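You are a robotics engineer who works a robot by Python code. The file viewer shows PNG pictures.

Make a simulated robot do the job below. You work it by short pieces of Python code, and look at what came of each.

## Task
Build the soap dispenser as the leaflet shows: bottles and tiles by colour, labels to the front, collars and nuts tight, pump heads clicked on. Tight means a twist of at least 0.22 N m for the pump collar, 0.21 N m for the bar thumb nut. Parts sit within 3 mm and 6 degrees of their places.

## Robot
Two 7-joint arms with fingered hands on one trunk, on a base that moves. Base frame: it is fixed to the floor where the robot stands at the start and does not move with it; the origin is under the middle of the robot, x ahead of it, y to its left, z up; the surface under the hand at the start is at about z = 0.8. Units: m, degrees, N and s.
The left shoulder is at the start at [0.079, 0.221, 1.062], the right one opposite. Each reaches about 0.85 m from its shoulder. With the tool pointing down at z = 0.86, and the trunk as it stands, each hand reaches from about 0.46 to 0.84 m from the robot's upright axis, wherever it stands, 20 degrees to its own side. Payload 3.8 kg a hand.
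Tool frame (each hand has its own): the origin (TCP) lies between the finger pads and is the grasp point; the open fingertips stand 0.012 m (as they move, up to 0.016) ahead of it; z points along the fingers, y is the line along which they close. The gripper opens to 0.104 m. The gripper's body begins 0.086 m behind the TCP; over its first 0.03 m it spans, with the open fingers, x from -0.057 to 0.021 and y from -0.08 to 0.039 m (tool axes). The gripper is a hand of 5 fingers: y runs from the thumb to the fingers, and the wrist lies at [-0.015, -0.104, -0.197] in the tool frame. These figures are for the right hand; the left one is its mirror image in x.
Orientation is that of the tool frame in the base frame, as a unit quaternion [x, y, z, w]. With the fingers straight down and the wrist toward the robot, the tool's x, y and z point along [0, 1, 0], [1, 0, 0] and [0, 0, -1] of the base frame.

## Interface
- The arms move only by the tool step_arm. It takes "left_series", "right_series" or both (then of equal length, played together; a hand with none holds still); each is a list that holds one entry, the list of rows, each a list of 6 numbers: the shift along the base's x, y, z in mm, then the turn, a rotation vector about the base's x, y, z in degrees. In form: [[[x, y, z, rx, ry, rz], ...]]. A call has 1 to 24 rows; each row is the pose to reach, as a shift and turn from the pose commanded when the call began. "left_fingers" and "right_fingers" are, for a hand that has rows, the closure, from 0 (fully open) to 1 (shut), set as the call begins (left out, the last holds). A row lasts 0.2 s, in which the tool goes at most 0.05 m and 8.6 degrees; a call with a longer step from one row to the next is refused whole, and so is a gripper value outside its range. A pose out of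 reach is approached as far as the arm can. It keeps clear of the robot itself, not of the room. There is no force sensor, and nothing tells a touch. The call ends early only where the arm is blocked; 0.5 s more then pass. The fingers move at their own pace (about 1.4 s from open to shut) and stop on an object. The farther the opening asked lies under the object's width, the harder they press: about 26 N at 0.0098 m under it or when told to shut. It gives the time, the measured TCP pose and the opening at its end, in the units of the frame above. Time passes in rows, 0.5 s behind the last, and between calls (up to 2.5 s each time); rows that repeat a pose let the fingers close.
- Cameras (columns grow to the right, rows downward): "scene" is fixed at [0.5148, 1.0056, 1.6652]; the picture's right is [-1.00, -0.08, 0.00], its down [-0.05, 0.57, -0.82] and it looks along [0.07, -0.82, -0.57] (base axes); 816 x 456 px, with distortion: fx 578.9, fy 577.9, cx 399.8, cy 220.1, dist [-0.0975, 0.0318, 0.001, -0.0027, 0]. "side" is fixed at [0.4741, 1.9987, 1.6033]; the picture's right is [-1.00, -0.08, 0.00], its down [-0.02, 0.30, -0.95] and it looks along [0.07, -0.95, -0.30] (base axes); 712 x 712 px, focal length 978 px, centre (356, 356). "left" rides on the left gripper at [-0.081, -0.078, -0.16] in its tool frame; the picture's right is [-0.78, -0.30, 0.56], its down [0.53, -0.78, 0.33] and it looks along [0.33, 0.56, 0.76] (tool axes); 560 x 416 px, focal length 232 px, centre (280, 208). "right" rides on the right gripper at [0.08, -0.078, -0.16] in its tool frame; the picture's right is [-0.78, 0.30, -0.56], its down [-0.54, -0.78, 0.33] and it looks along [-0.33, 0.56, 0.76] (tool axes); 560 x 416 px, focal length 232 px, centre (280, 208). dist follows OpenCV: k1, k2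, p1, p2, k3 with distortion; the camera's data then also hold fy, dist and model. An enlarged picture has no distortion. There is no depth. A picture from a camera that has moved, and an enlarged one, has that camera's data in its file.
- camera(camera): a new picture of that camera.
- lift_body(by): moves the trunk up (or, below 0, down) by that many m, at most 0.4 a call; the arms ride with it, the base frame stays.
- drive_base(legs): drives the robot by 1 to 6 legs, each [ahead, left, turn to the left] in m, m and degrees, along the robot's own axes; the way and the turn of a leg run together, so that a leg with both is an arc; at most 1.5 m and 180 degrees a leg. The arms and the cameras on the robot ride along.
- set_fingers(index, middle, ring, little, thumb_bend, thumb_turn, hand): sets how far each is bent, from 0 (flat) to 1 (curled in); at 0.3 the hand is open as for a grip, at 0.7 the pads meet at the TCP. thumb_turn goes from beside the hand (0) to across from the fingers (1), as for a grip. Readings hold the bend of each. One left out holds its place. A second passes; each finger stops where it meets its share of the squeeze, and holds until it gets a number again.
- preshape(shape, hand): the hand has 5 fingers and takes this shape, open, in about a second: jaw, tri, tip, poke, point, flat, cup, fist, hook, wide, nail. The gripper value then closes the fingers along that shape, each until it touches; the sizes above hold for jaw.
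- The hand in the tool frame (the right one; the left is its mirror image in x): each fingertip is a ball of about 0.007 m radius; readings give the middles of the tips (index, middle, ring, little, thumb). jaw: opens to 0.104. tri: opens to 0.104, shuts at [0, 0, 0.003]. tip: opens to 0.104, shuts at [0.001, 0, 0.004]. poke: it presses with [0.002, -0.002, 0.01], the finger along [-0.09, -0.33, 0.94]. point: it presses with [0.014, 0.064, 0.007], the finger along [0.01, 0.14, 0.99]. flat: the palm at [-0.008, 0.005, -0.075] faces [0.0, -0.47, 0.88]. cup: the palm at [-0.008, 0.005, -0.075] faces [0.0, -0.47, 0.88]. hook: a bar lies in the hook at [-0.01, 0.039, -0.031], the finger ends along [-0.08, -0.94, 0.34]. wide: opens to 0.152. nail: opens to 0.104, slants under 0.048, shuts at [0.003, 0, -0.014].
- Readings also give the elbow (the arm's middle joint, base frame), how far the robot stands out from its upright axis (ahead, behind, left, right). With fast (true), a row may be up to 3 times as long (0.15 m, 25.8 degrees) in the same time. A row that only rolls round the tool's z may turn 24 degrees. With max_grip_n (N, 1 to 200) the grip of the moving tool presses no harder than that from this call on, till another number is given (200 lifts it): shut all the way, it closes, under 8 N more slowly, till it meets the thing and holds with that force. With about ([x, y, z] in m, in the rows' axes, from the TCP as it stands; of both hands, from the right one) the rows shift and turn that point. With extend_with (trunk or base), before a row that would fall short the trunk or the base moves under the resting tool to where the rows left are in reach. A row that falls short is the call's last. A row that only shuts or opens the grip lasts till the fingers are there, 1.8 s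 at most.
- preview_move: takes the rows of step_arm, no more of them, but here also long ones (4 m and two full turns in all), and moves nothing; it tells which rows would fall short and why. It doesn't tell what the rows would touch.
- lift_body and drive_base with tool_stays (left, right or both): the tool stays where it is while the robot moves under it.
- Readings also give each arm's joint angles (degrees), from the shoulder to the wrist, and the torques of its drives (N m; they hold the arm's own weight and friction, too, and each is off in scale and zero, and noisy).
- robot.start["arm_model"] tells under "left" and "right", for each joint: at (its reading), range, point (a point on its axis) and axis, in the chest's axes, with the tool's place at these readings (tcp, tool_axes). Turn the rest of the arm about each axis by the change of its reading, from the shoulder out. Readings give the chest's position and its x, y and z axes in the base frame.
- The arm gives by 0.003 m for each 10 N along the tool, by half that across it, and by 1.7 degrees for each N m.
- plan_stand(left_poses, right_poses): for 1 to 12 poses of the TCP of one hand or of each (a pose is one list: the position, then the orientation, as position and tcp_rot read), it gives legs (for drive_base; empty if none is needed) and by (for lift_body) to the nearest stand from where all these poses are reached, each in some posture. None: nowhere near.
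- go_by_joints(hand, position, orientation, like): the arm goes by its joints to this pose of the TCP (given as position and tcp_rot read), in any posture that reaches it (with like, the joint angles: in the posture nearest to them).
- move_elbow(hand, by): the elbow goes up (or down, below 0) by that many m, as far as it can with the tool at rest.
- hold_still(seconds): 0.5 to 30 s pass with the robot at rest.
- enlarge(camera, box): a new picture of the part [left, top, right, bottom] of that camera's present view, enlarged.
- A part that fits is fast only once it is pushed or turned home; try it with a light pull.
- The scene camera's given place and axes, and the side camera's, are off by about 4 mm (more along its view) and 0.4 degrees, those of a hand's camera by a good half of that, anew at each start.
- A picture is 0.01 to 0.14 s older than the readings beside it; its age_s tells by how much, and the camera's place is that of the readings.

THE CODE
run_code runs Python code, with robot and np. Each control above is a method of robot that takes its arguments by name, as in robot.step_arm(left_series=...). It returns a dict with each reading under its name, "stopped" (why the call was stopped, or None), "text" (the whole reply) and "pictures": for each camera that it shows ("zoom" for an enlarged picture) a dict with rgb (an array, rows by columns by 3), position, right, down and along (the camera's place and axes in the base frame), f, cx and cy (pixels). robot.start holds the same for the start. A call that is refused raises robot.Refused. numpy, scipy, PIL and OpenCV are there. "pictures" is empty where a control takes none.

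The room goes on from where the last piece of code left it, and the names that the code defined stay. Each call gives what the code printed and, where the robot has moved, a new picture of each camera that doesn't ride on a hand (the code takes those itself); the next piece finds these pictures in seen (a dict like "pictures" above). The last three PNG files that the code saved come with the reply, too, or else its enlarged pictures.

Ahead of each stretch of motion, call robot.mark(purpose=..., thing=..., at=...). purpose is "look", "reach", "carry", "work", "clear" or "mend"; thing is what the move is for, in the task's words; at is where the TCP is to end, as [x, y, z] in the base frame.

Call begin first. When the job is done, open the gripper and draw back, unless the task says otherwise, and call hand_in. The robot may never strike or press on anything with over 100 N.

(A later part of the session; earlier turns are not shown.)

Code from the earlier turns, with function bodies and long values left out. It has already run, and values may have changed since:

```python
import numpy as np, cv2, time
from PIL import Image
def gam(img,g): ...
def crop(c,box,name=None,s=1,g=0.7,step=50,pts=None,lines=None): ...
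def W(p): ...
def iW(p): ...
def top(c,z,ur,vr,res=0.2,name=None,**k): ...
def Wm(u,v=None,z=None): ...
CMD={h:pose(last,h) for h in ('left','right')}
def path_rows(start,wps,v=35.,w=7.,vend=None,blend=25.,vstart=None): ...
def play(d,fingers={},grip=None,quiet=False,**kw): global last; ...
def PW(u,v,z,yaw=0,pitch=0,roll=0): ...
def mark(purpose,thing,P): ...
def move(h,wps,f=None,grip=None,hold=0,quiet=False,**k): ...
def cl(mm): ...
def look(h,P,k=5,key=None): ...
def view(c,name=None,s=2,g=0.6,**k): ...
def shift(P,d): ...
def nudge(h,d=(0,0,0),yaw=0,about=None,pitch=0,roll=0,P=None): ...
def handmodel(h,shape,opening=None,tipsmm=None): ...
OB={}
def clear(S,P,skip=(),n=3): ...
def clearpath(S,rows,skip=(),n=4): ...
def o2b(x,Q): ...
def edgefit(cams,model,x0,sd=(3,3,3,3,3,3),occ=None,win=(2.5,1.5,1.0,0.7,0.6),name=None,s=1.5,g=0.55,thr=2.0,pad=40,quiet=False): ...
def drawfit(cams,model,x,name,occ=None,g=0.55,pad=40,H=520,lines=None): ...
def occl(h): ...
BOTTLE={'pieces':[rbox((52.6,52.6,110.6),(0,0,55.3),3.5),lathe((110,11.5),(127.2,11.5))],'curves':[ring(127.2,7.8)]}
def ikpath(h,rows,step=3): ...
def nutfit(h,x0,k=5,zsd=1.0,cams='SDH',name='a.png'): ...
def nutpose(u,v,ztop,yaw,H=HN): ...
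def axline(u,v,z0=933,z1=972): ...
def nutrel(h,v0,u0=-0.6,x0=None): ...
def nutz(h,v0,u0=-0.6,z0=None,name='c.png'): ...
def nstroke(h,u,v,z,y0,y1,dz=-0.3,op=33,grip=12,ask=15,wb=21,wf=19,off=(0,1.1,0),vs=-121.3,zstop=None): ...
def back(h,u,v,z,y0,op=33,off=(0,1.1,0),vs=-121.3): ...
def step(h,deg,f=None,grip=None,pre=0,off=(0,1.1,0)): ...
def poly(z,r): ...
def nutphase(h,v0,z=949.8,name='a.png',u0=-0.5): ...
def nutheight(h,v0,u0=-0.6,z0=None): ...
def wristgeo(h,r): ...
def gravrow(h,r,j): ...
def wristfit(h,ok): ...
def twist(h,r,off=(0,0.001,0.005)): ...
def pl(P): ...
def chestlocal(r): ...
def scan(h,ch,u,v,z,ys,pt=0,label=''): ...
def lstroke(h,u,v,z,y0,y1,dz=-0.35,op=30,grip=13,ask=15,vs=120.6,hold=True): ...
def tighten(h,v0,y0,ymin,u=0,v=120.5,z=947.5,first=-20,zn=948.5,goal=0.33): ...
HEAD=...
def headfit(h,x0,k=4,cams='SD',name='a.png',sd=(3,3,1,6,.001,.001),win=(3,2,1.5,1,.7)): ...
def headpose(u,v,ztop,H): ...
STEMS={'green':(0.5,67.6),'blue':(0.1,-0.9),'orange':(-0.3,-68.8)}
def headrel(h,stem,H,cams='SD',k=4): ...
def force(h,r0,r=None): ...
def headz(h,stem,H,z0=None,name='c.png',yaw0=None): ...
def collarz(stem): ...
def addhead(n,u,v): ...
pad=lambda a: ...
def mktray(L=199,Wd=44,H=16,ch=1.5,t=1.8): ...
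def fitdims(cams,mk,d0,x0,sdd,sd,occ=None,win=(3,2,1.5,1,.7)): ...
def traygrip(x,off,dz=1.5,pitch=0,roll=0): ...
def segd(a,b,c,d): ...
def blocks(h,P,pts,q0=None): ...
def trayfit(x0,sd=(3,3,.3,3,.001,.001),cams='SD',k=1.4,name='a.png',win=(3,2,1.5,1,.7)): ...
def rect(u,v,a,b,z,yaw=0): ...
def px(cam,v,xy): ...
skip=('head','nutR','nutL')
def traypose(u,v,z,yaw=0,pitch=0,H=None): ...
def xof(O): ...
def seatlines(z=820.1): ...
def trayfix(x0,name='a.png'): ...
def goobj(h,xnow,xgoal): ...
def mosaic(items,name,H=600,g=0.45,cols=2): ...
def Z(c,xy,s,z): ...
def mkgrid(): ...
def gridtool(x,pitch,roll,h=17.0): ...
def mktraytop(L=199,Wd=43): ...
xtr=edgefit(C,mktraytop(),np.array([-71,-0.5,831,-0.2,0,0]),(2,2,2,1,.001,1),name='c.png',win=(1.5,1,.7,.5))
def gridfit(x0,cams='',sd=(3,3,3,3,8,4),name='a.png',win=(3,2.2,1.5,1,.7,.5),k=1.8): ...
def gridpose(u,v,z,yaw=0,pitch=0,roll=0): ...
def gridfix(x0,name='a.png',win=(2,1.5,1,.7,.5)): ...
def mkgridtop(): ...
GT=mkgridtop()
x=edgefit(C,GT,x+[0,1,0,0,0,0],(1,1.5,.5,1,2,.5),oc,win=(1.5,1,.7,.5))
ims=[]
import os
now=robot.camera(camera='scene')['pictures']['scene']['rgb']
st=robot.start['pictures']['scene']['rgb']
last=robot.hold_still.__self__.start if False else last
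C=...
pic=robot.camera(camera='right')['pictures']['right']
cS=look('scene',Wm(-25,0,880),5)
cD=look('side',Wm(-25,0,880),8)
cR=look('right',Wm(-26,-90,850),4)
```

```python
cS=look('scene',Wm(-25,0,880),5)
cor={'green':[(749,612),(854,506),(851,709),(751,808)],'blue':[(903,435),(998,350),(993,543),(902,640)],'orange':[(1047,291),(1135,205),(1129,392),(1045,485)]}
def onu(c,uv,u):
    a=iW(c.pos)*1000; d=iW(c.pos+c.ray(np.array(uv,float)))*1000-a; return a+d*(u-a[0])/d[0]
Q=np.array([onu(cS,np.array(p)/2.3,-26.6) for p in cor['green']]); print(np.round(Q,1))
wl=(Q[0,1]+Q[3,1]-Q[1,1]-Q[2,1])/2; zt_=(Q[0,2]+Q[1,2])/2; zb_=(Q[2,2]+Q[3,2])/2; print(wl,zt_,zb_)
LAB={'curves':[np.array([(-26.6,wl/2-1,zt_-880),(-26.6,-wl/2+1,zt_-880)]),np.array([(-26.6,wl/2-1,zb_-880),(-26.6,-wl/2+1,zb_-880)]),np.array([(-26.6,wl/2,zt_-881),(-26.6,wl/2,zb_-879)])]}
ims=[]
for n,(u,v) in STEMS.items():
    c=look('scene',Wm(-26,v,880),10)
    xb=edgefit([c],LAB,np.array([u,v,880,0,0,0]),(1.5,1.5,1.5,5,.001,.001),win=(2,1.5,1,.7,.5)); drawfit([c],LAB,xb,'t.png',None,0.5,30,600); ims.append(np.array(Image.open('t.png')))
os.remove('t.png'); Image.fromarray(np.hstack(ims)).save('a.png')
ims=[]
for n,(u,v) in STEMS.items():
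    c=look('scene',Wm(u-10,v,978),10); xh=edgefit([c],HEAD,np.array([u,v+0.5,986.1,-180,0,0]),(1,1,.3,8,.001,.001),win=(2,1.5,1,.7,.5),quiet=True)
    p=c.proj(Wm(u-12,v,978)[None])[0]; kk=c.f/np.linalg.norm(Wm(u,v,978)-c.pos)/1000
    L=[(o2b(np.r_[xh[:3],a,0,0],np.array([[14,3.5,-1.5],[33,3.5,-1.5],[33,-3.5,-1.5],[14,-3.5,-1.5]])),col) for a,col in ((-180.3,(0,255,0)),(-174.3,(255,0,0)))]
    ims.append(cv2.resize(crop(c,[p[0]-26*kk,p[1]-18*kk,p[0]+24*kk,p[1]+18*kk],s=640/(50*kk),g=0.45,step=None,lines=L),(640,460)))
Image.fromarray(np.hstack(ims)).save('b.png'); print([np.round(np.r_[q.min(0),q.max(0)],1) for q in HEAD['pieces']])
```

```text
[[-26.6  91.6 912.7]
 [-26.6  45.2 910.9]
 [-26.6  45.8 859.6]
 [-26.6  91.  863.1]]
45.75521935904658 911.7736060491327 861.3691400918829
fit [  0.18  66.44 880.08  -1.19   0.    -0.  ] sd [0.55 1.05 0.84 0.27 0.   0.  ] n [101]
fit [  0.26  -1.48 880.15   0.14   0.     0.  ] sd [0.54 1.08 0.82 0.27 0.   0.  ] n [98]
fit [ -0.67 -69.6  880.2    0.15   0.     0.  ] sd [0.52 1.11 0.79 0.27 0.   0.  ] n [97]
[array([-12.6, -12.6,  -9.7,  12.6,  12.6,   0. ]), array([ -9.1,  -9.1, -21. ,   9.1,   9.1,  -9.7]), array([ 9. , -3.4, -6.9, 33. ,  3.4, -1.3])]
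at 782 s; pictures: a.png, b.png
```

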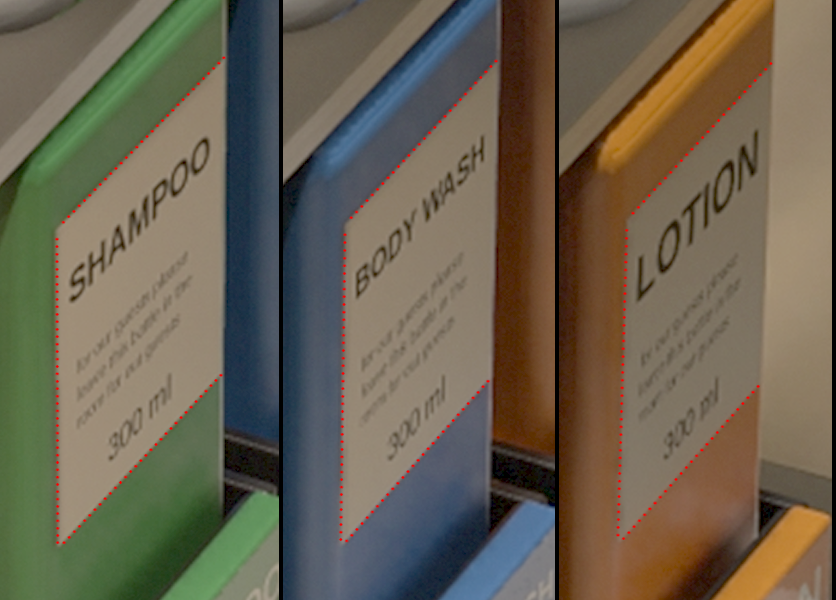

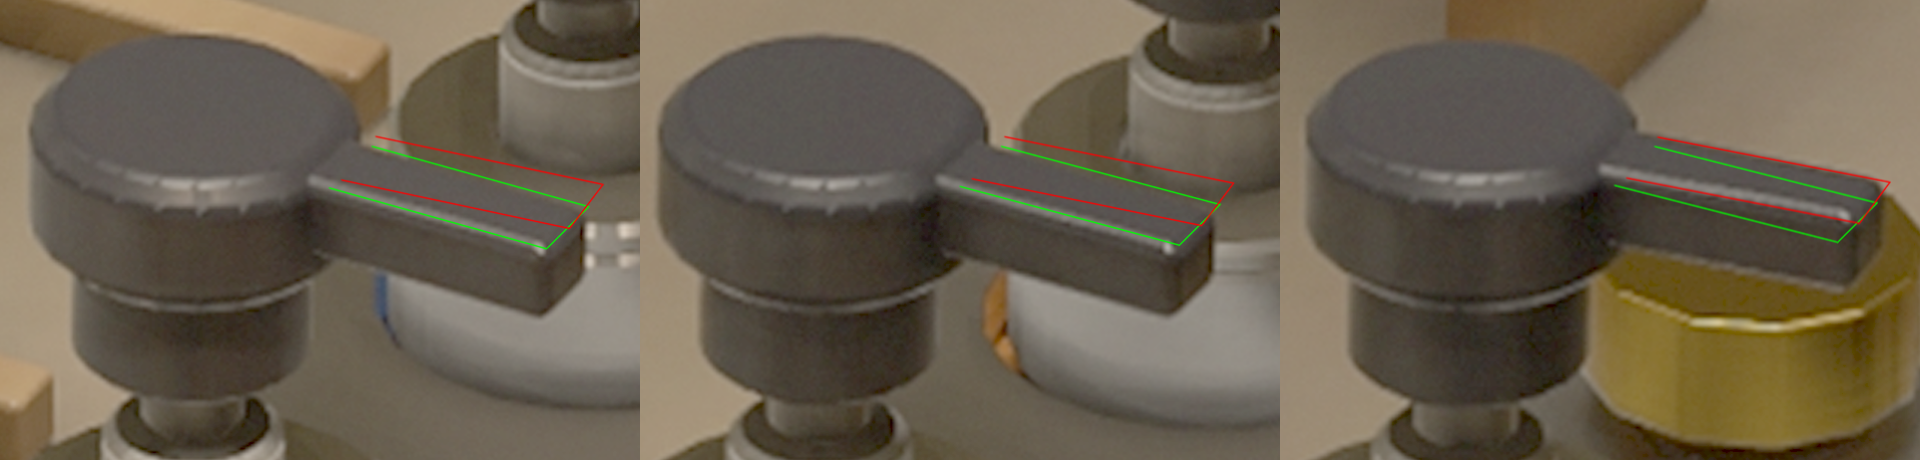

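```python
u,v=STEMS['orange']; PHo=PW(u,v+0.7,1008,68)
wps=[PW(-15,-150,1035,35),shift(PHo,(0,-4,16)),PHo]
Rr=path_rows(CMD['right'],wps,v=34,w=7.5)
print(len(Rr),clearpath(handmodel('right','tri',60),Rr[:-3],skip,2),clearpath(handmodel('right','tri',37),Rr,skip,2),clear(handmodel('right','tri',37),shift(PHo,(0,0,-25)),skip,4)); ikpath('right',Rr+[shift(PHo,(0,0,-25))],2)
mark('mend','orange pump head',shift(PHo,(0,0,-25)))
r=play({'right':Rr},{'right':cl(37)})
oc=occl('right'); cH=look('right',Wm(u-5,v+10,980),2.6)
xo=edgefit([cH],HEAD,np.array([u,v+0.7,985.5,-175,0,0]),(3,3,.001,6,.001,.001),oc,win=(3,2,1.5,1,.7,.5)); drawfit([cH],HEAD,xo,'a.png',oc,0.45,80,900)
cB=look('right',Wm(0,0,980),4); xb=edgefit([cB],HEAD,np.array([1,0,985.5,-181,0,0]),(3,3,.001,6,.001,.001),oc,win=(3,2,1.5,1,.7,.5)); drawfit([cB],HEAD,xb,'b.png',oc,0.45,60,600)
```

```text
13 [(30.1, 'h_orange', (9, 36, 5), 9), (34.7, 'h_orangen', (9, 36, 5), 9)] [(13.8, 'h_orange', (0, -24, 5), 12), (19.2, 'h_orangen', (0, -24, 5), 12)] [(3.7, 'h_orange', (0, -24, 5)), (11.0, 'h_orangen', (0, -24, 5)), (13.0, 'p_orangec', (0, -24, 5)), (14.4, 'h_blue', (9, 32, -9))]
ik margin/elbow z 14/1117 15/1118 18/1119 23/1120 28/1115 35/1108 37/1098 35/1085 [ 99.  47. -71. 109.  97. -70.  -6.]
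right uvz [  -1.8  -69.3 1008.2] yaw/pitch/roll [68.1  0.1  0.1] open 0.0374 tri q [118.0, 48.3, -88.8, 107.5, 109.4, -62.4, -8.2]
   err mm [-1.5 -1.2  0.2] deg [0.11 0.12 0.06] t 785.0
fit [  -0.58  -68.19  985.5  -176.15    0.      0.  ] sd [0.07 0.08 0.   0.3  0.   0.  ] n [152]
fit [   0.58   -0.1   985.5  -181.73   -0.     -0.  ] sd [0.07 0.07 0.   0.3  0.   0.  ] n [159]
at 786 s; pictures: scene, side, a.png, b.png
```

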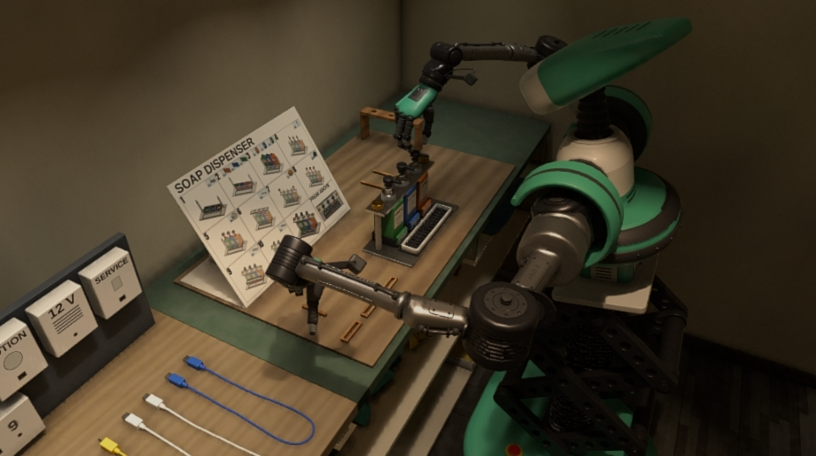

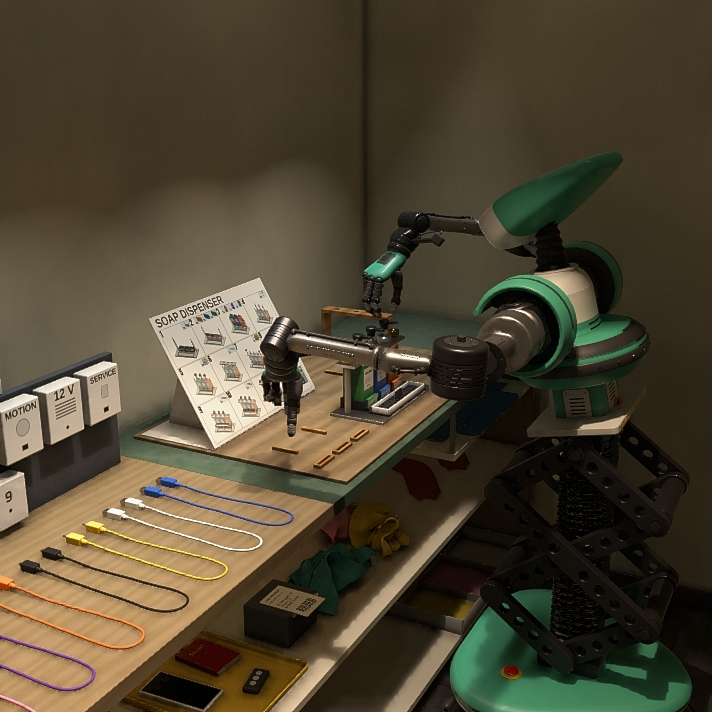

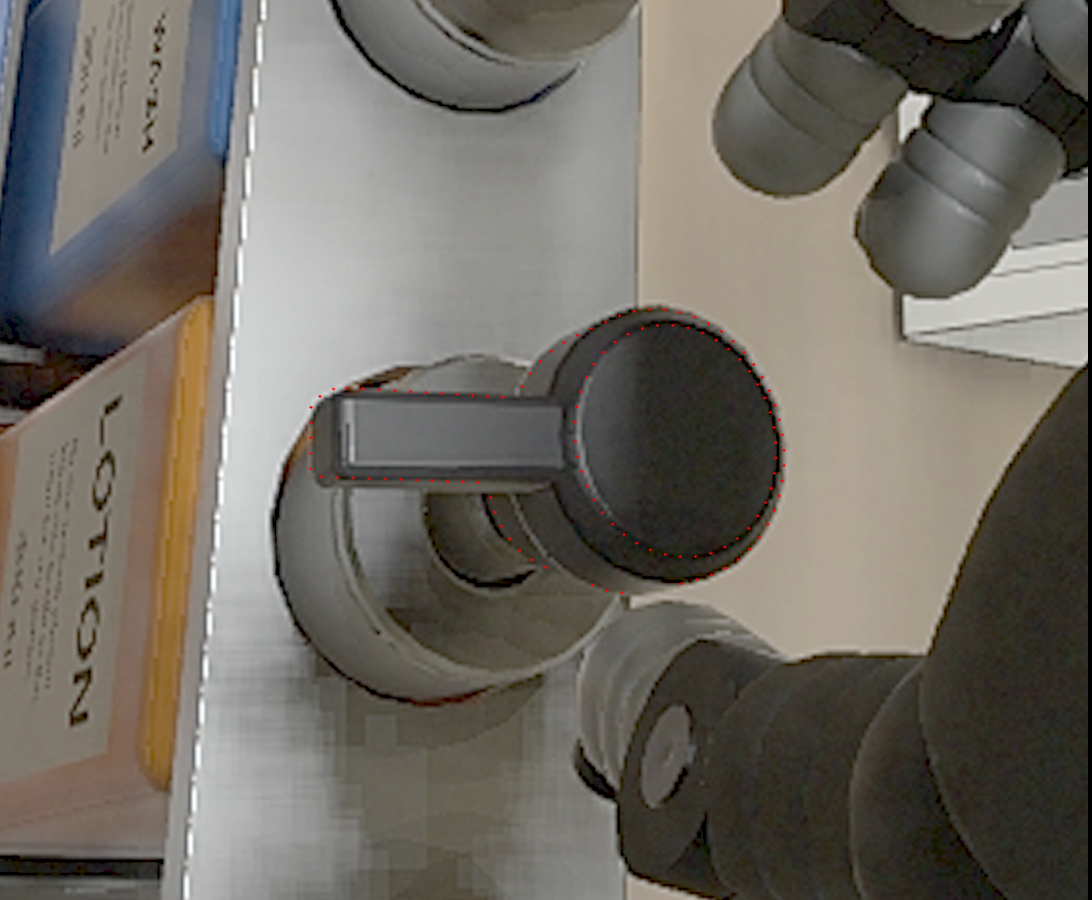

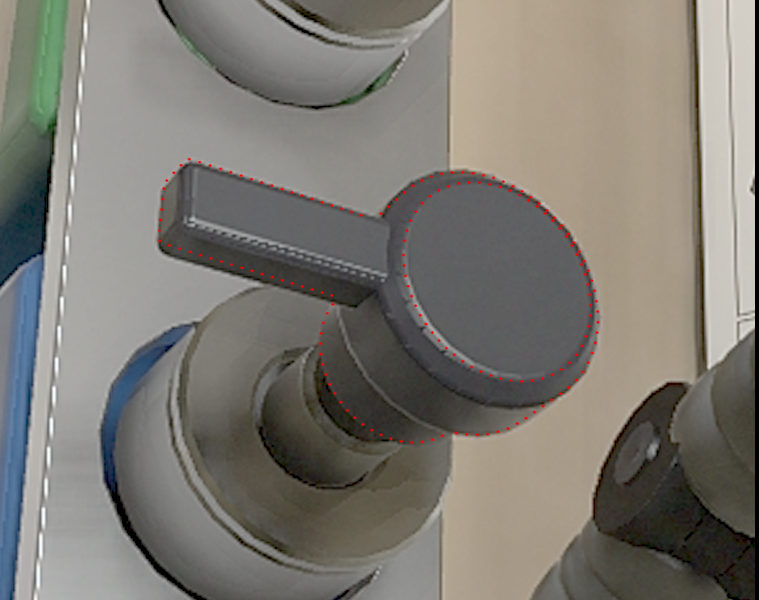

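```python
P=nudge('right',(0.7,0.6,-26.5)); mark('mend','orange pump head',P)
r=move('right',[P],v=9); r0=r
r=play({'right':[P]*4},{'right':1.0},grip=18); rg=r; print(force('right',r0))
def oyaw(y0,name):
    oc=occl('right'); cH=look('right',Wm(u-8,v,980),3.2)
    xo=edgefit([cH],HEAD,np.array([u-0.3,v+0.6,985.5,y0,0,0]),(3,3,.001,6,.001,.001),oc,win=(3,2,1.5,1,.7,.5)); drawfit([cH],HEAD,xo,name,oc,0.45,60,600); return xo
xo=oyaw(-176,'a.png')
d=-181.0-xo[3]; P2=nudge('right',yaw=d,about=Wm(*xo[:3])); print(d)
r=move('right',[P2],w=2.0); print(force('right',r0),twist('right',r),twist('right',rg))
xo=oyaw(-180,'b.png')
```

```text
right uvz [ -1.2 -67.5 981.9] yaw/pitch/roll [68.   0.1  0.1] open 0.0374 tri q [115.4, 48.8, -89.9, 109.1, 106.5, -59.8, -7.9]
   err mm [-1.6 -0.   0.4] deg [ 0.11  0.12 -0.05] t 787.3
right uvz [ -1.2 -67.5 981.8] yaw/pitch/roll [68.   0.1  0.1] open 0.0176 tri q [115.4, 48.8, -89.9, 109.1, 106.5, -59.8, -7.9]
   err mm [-1.6 -0.   0.3] deg [ 0.11  0.12 -0.05] t 789.3
[-0.3 -0.8  1.2]
fit [   0.38  -68.14  985.5  -178.1    -0.      0.  ] sd [0.08 0.09 0.   0.29 0.   0.  ] n [123]
-2.897244513831737
right uvz [  0.2 -67.7 983.4] yaw/pitch/roll [65.2 -0.2 -0.1] open 0.0172 tri q [116.2, 49.0, -90.4, 110.1, 104.4, -59.5, -3.8]
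   err mm [-0.2 -0.2  1.9] deg [-0.23  0.    0.08] t 790.9
[-0.1 -0.6  0.9] [-0.2155  0.0871 -0.0085] [-0.1586 -0.0844  0.017 ]
fit [   1.51  -68.46  985.5  -180.57    0.     -0.  ] sd [0.08 0.09 0.   0.28 0.   0.  ] n [126]
at 791 s; pictures: scene, side, a.png, b.png
```

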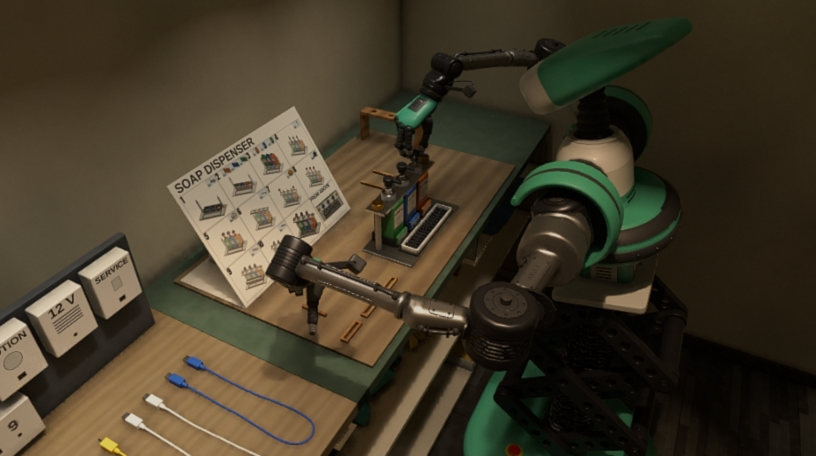

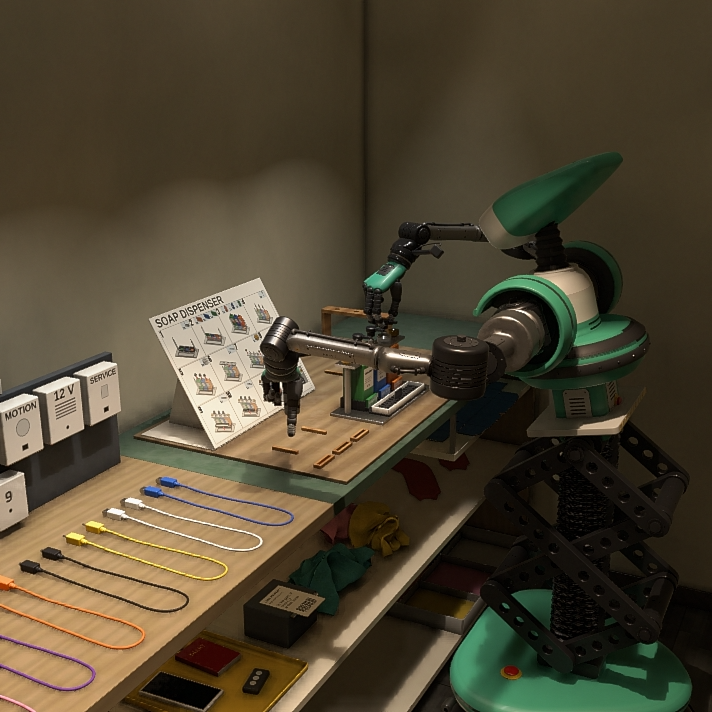

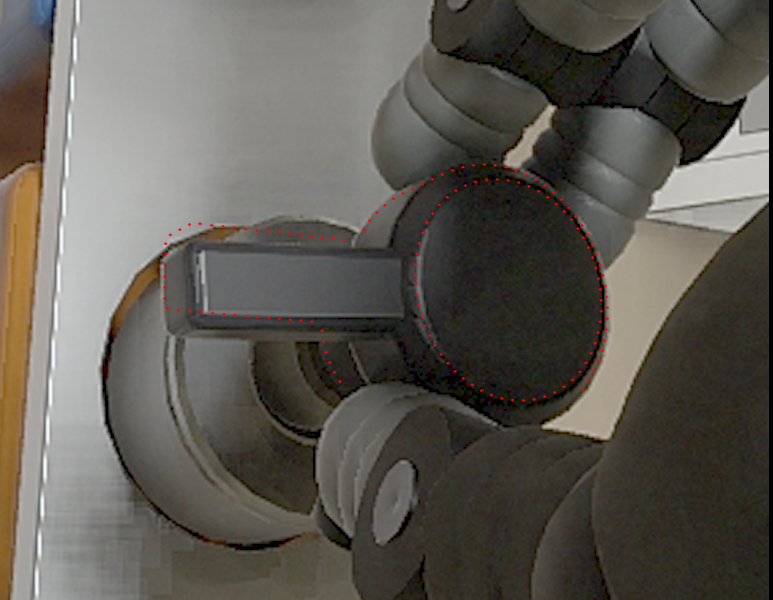

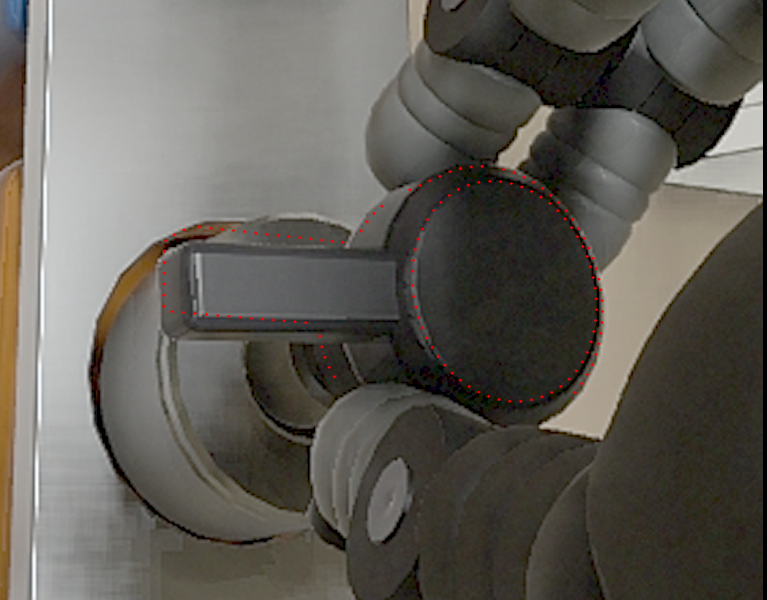

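```python
NOZ={'curves':[np.array([(14,3.4,-1.5),(32,3.4,-1.5)])],'pieces':HEAD['pieces']}
def oyaw2(y0,name='a.png'):
    oc=occl('right'); cH=look('right',Wm(u-8,v,980),3.2); cS=look('scene',Wm(u-10,v,978),10)
    x1=edgefit([cH],{'pieces':HEAD['pieces'][:1],'curves':HEAD.get('curves',[])},np.array([u+0.5,v+0.3,985.5,y0,0,0]),(3,3,.001,.001,.001,.001),oc,win=(2,1.5,1,.7,.5),quiet=True)
    xo=edgefit([cH],HEAD,x1,(.3,.3,.001,3,.001,.001),oc,win=(.7,.5,.4))
    xs=edgefit([cS],HEAD,np.r_[u+0.5,v+0.5,986.1,xo[3],0,0],(1.5,1,1,3,.001,.001),oc,win=(1,.7,.5))
    drawfit([cH],HEAD,xo,'t.png',oc,0.45,60,600); a=np.array(Image.open('t.png')); drawfit([cS],HEAD,xs,'t.png',oc,0.45,60,600); Image.fromarray(np.hstack([a,np.array(Image.open('t.png'))])).save(name); os.remove('t.png')
    c=look('scene',Wm(-26,v,880),10); print('bottle',end=' '); edgefit([c],LAB,np.array([u,v,880,0,0,0]),(1.5,1.5,1.5,5,.001,.001),win=(2,1.5,1,.7,.5)); return xo
xo=oyaw2(-177.5)
```

```text
fit [   1.27  -68.47  985.5  -177.81   -0.     -0.  ] sd [0.07 0.07 0.   0.24 0.   0.  ] n [125]
fit [   0.05  -68.66  986.94 -179.74   -0.      0.  ] sd [0.39 0.82 0.5  0.58 0.   0.  ] n [106]
bottle fit [ -0.8  -69.67 881.35  -2.25  -0.    -0.  ] sd [0.52 1.1  0.78 0.26 0.   0.  ] n [100]
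at 795 s; pictures: a.png
```

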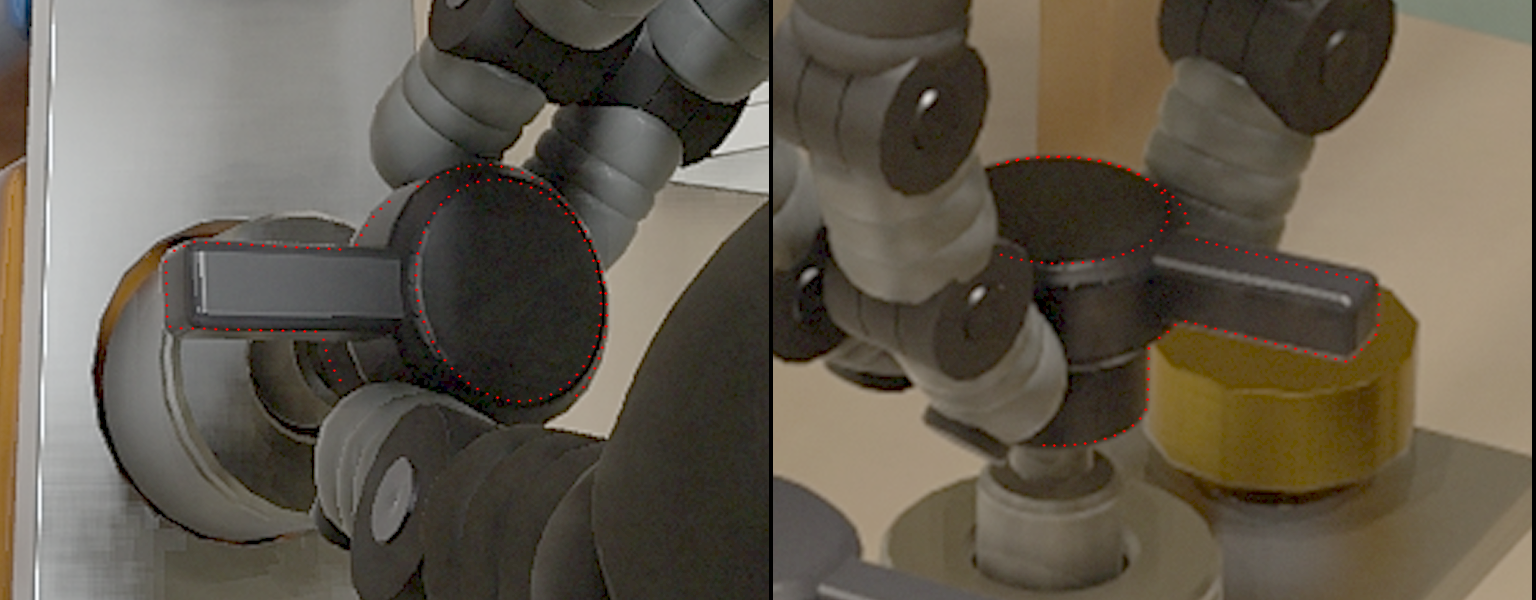

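```python
cH=look('right',Wm(u-15,v,975),2.6)
top(cH,985.2,(-38,16),(v-20,v+20),res=0.05,name='a.png',g=0.45)
cH2=look('right',Wm(u-25,v+10,925),2.6)
top(cH2,925.5,(-48,-8),(v-40,v+45),res=0.06,name='b.png',g=0.5)
```

```text
at 798 s; pictures: a.png, b.png
```

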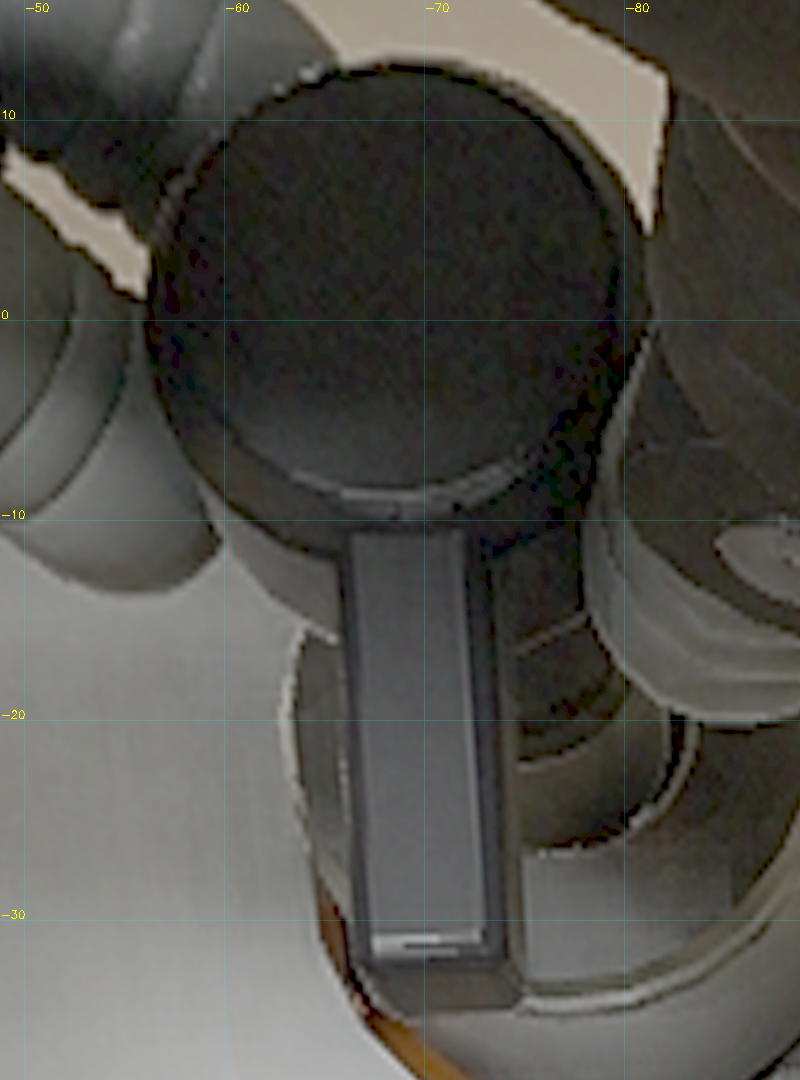

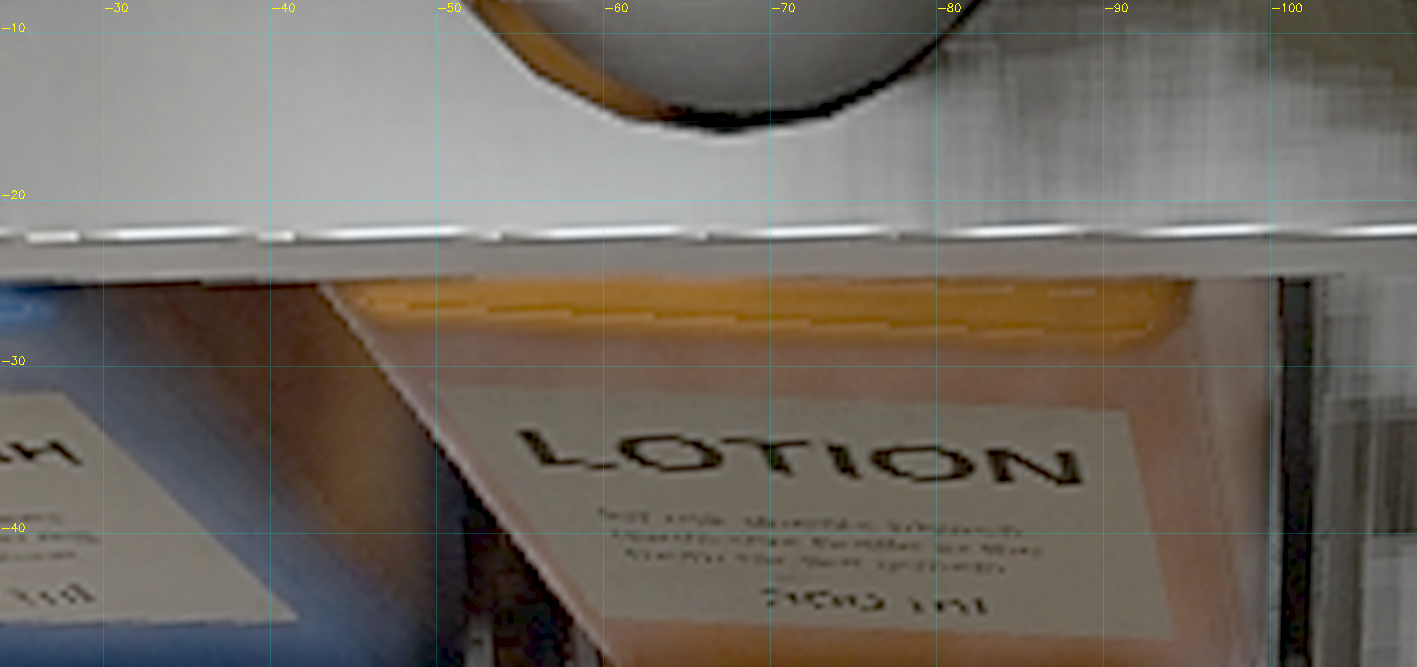

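```python
P0=nudge('right',(-0.6,0,-2.0)); A1=shift(P0,(0,0,10)); A2=shift(P0,(0,0,30))
wps=[PW(-8,-140,1035,52),PW(-25,-290,1020,25)]
Rr=path_rows(A2,wps,v=36,w=7,blend=35,vstart=20)
print([clear(handmodel('right','tri',104),p,skip,1)[0][:2] for p in Rr]); ikpath('right',Rr,2)
mark('clear','orange pump head',wps[-1])
play({'right':[P0]},quiet=True); print(force('right',r0))
r=play({'right':[P0]*3+[A1,A2]},{'right':cl(39)},quiet=True)
if not r['stopped']: r=play({'right':Rr},{'right':0.0})
ims=[]
for n,(u_,v_) in STEMS.items():
    c=look('scene',Wm(u_-10,v_,978),10); C=[c]+([look('side',Wm(u_,v_,978),14)] if n!='green' else [])
    xh=edgefit(C,HEAD,np.array([u_,v_+0.5,986.1,-181 if n!='orange' else -178,0,0]),(1,1,1 if n!='green' else .5,5,.001,.001),win=(1.5,1,.7,.5),quiet=True)
    xb=edgefit([look('scene',Wm(-26,v_,880),10)],LAB,np.array([u_,v_,880,0,0,0]),(1.5,1.5,1.5,5,.001,.001),win=(2,1.5,1,.7,.5),quiet=True)
    print(n,'head',np.round(xh[:4],1),'bottle',np.round(xb[:4],1))
view(look('scene',Wm(-30,0,895),3.4),'a.png',s=2.3,g=0.5,step=0)
```

```text
[(30.8, 'h_orange'), (32.2, 'h_orange'), (44.9, 'h_orange'), (68.4, 'h_orange'), (80.2, 'nR'), (100.4, 'nR'), (119.6, 'nR'), (132.8, 'nR')]
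ik margin/elbow z 33/1128 28/1119 23/1108 21/1101 21/1100 [102.  84. -66. 123.  94. -74.  16.]
[-0.1 -0.2 -2.9]
right uvz [ -25.2 -287.9 1021.4] yaw/pitch/roll [25.2  0.2  0.2] open 0.1031 tri q [123.1, 84.8, -87.4, 123.5, 95.0, -72.3, 16.2]
   err mm [-0.2  2.1  1.4] deg [ 0.21 -0.08  0.16] t 803.2
green head [   0.7   68.3  986.3 -180.8] bottle [  0.2  66.4 880.1  -1.2]
blue head [   1.1    0.2  986.2 -181.9] bottle [  0.2  -1.5 880.2   0.1]
orange head [  -0.3  -68.4  986.1 -178.8] bottle [ -1.  -69.8 880.2  -2.1]
at 805 s; pictures: scene, side, a.png
```

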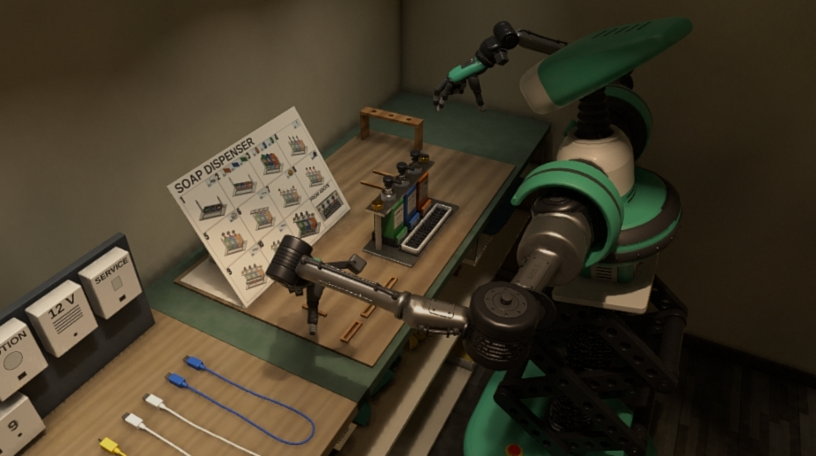

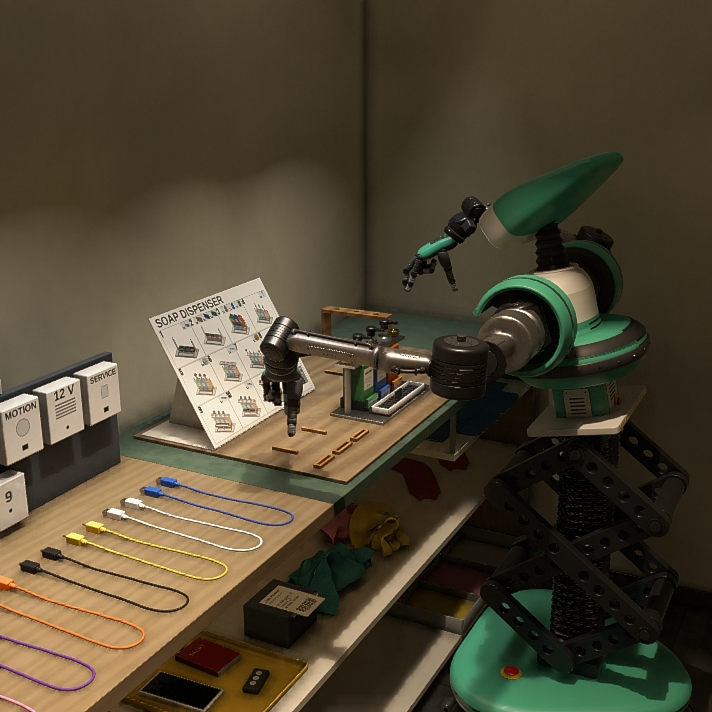

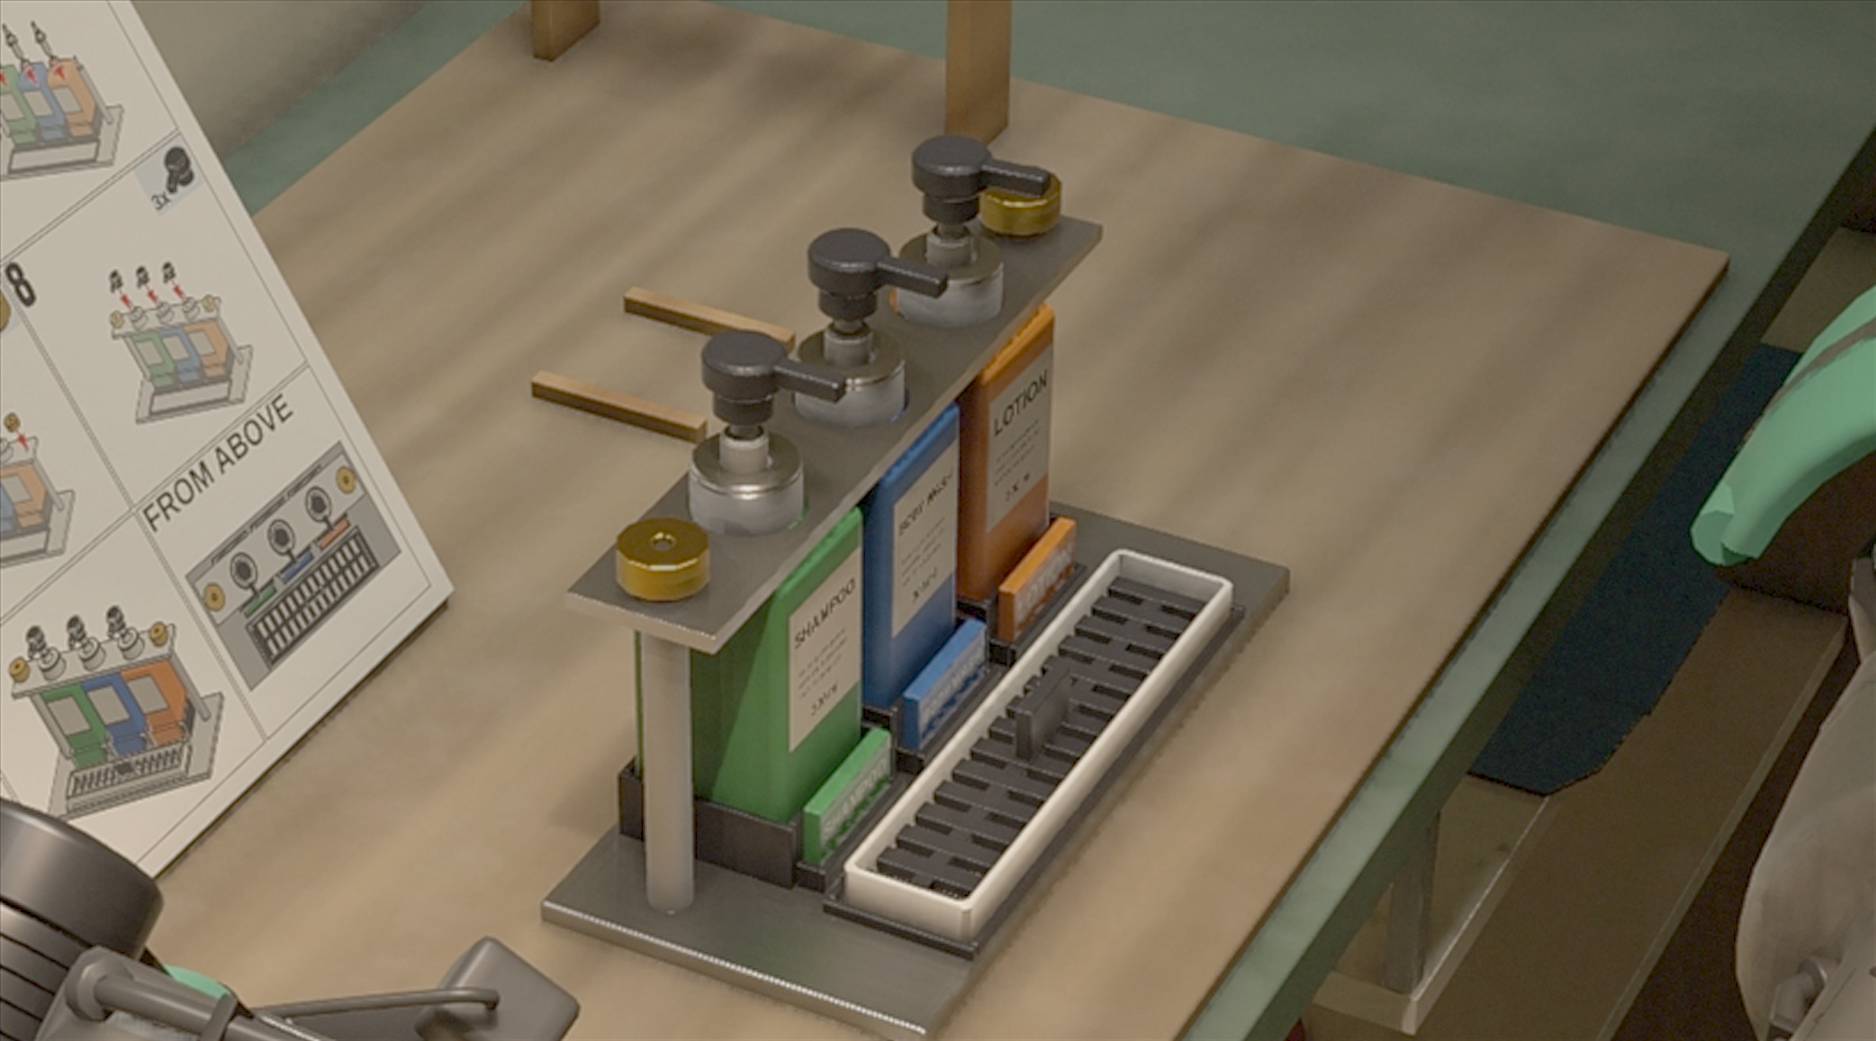

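Request:
hand_in()

```text
Handed in.
```

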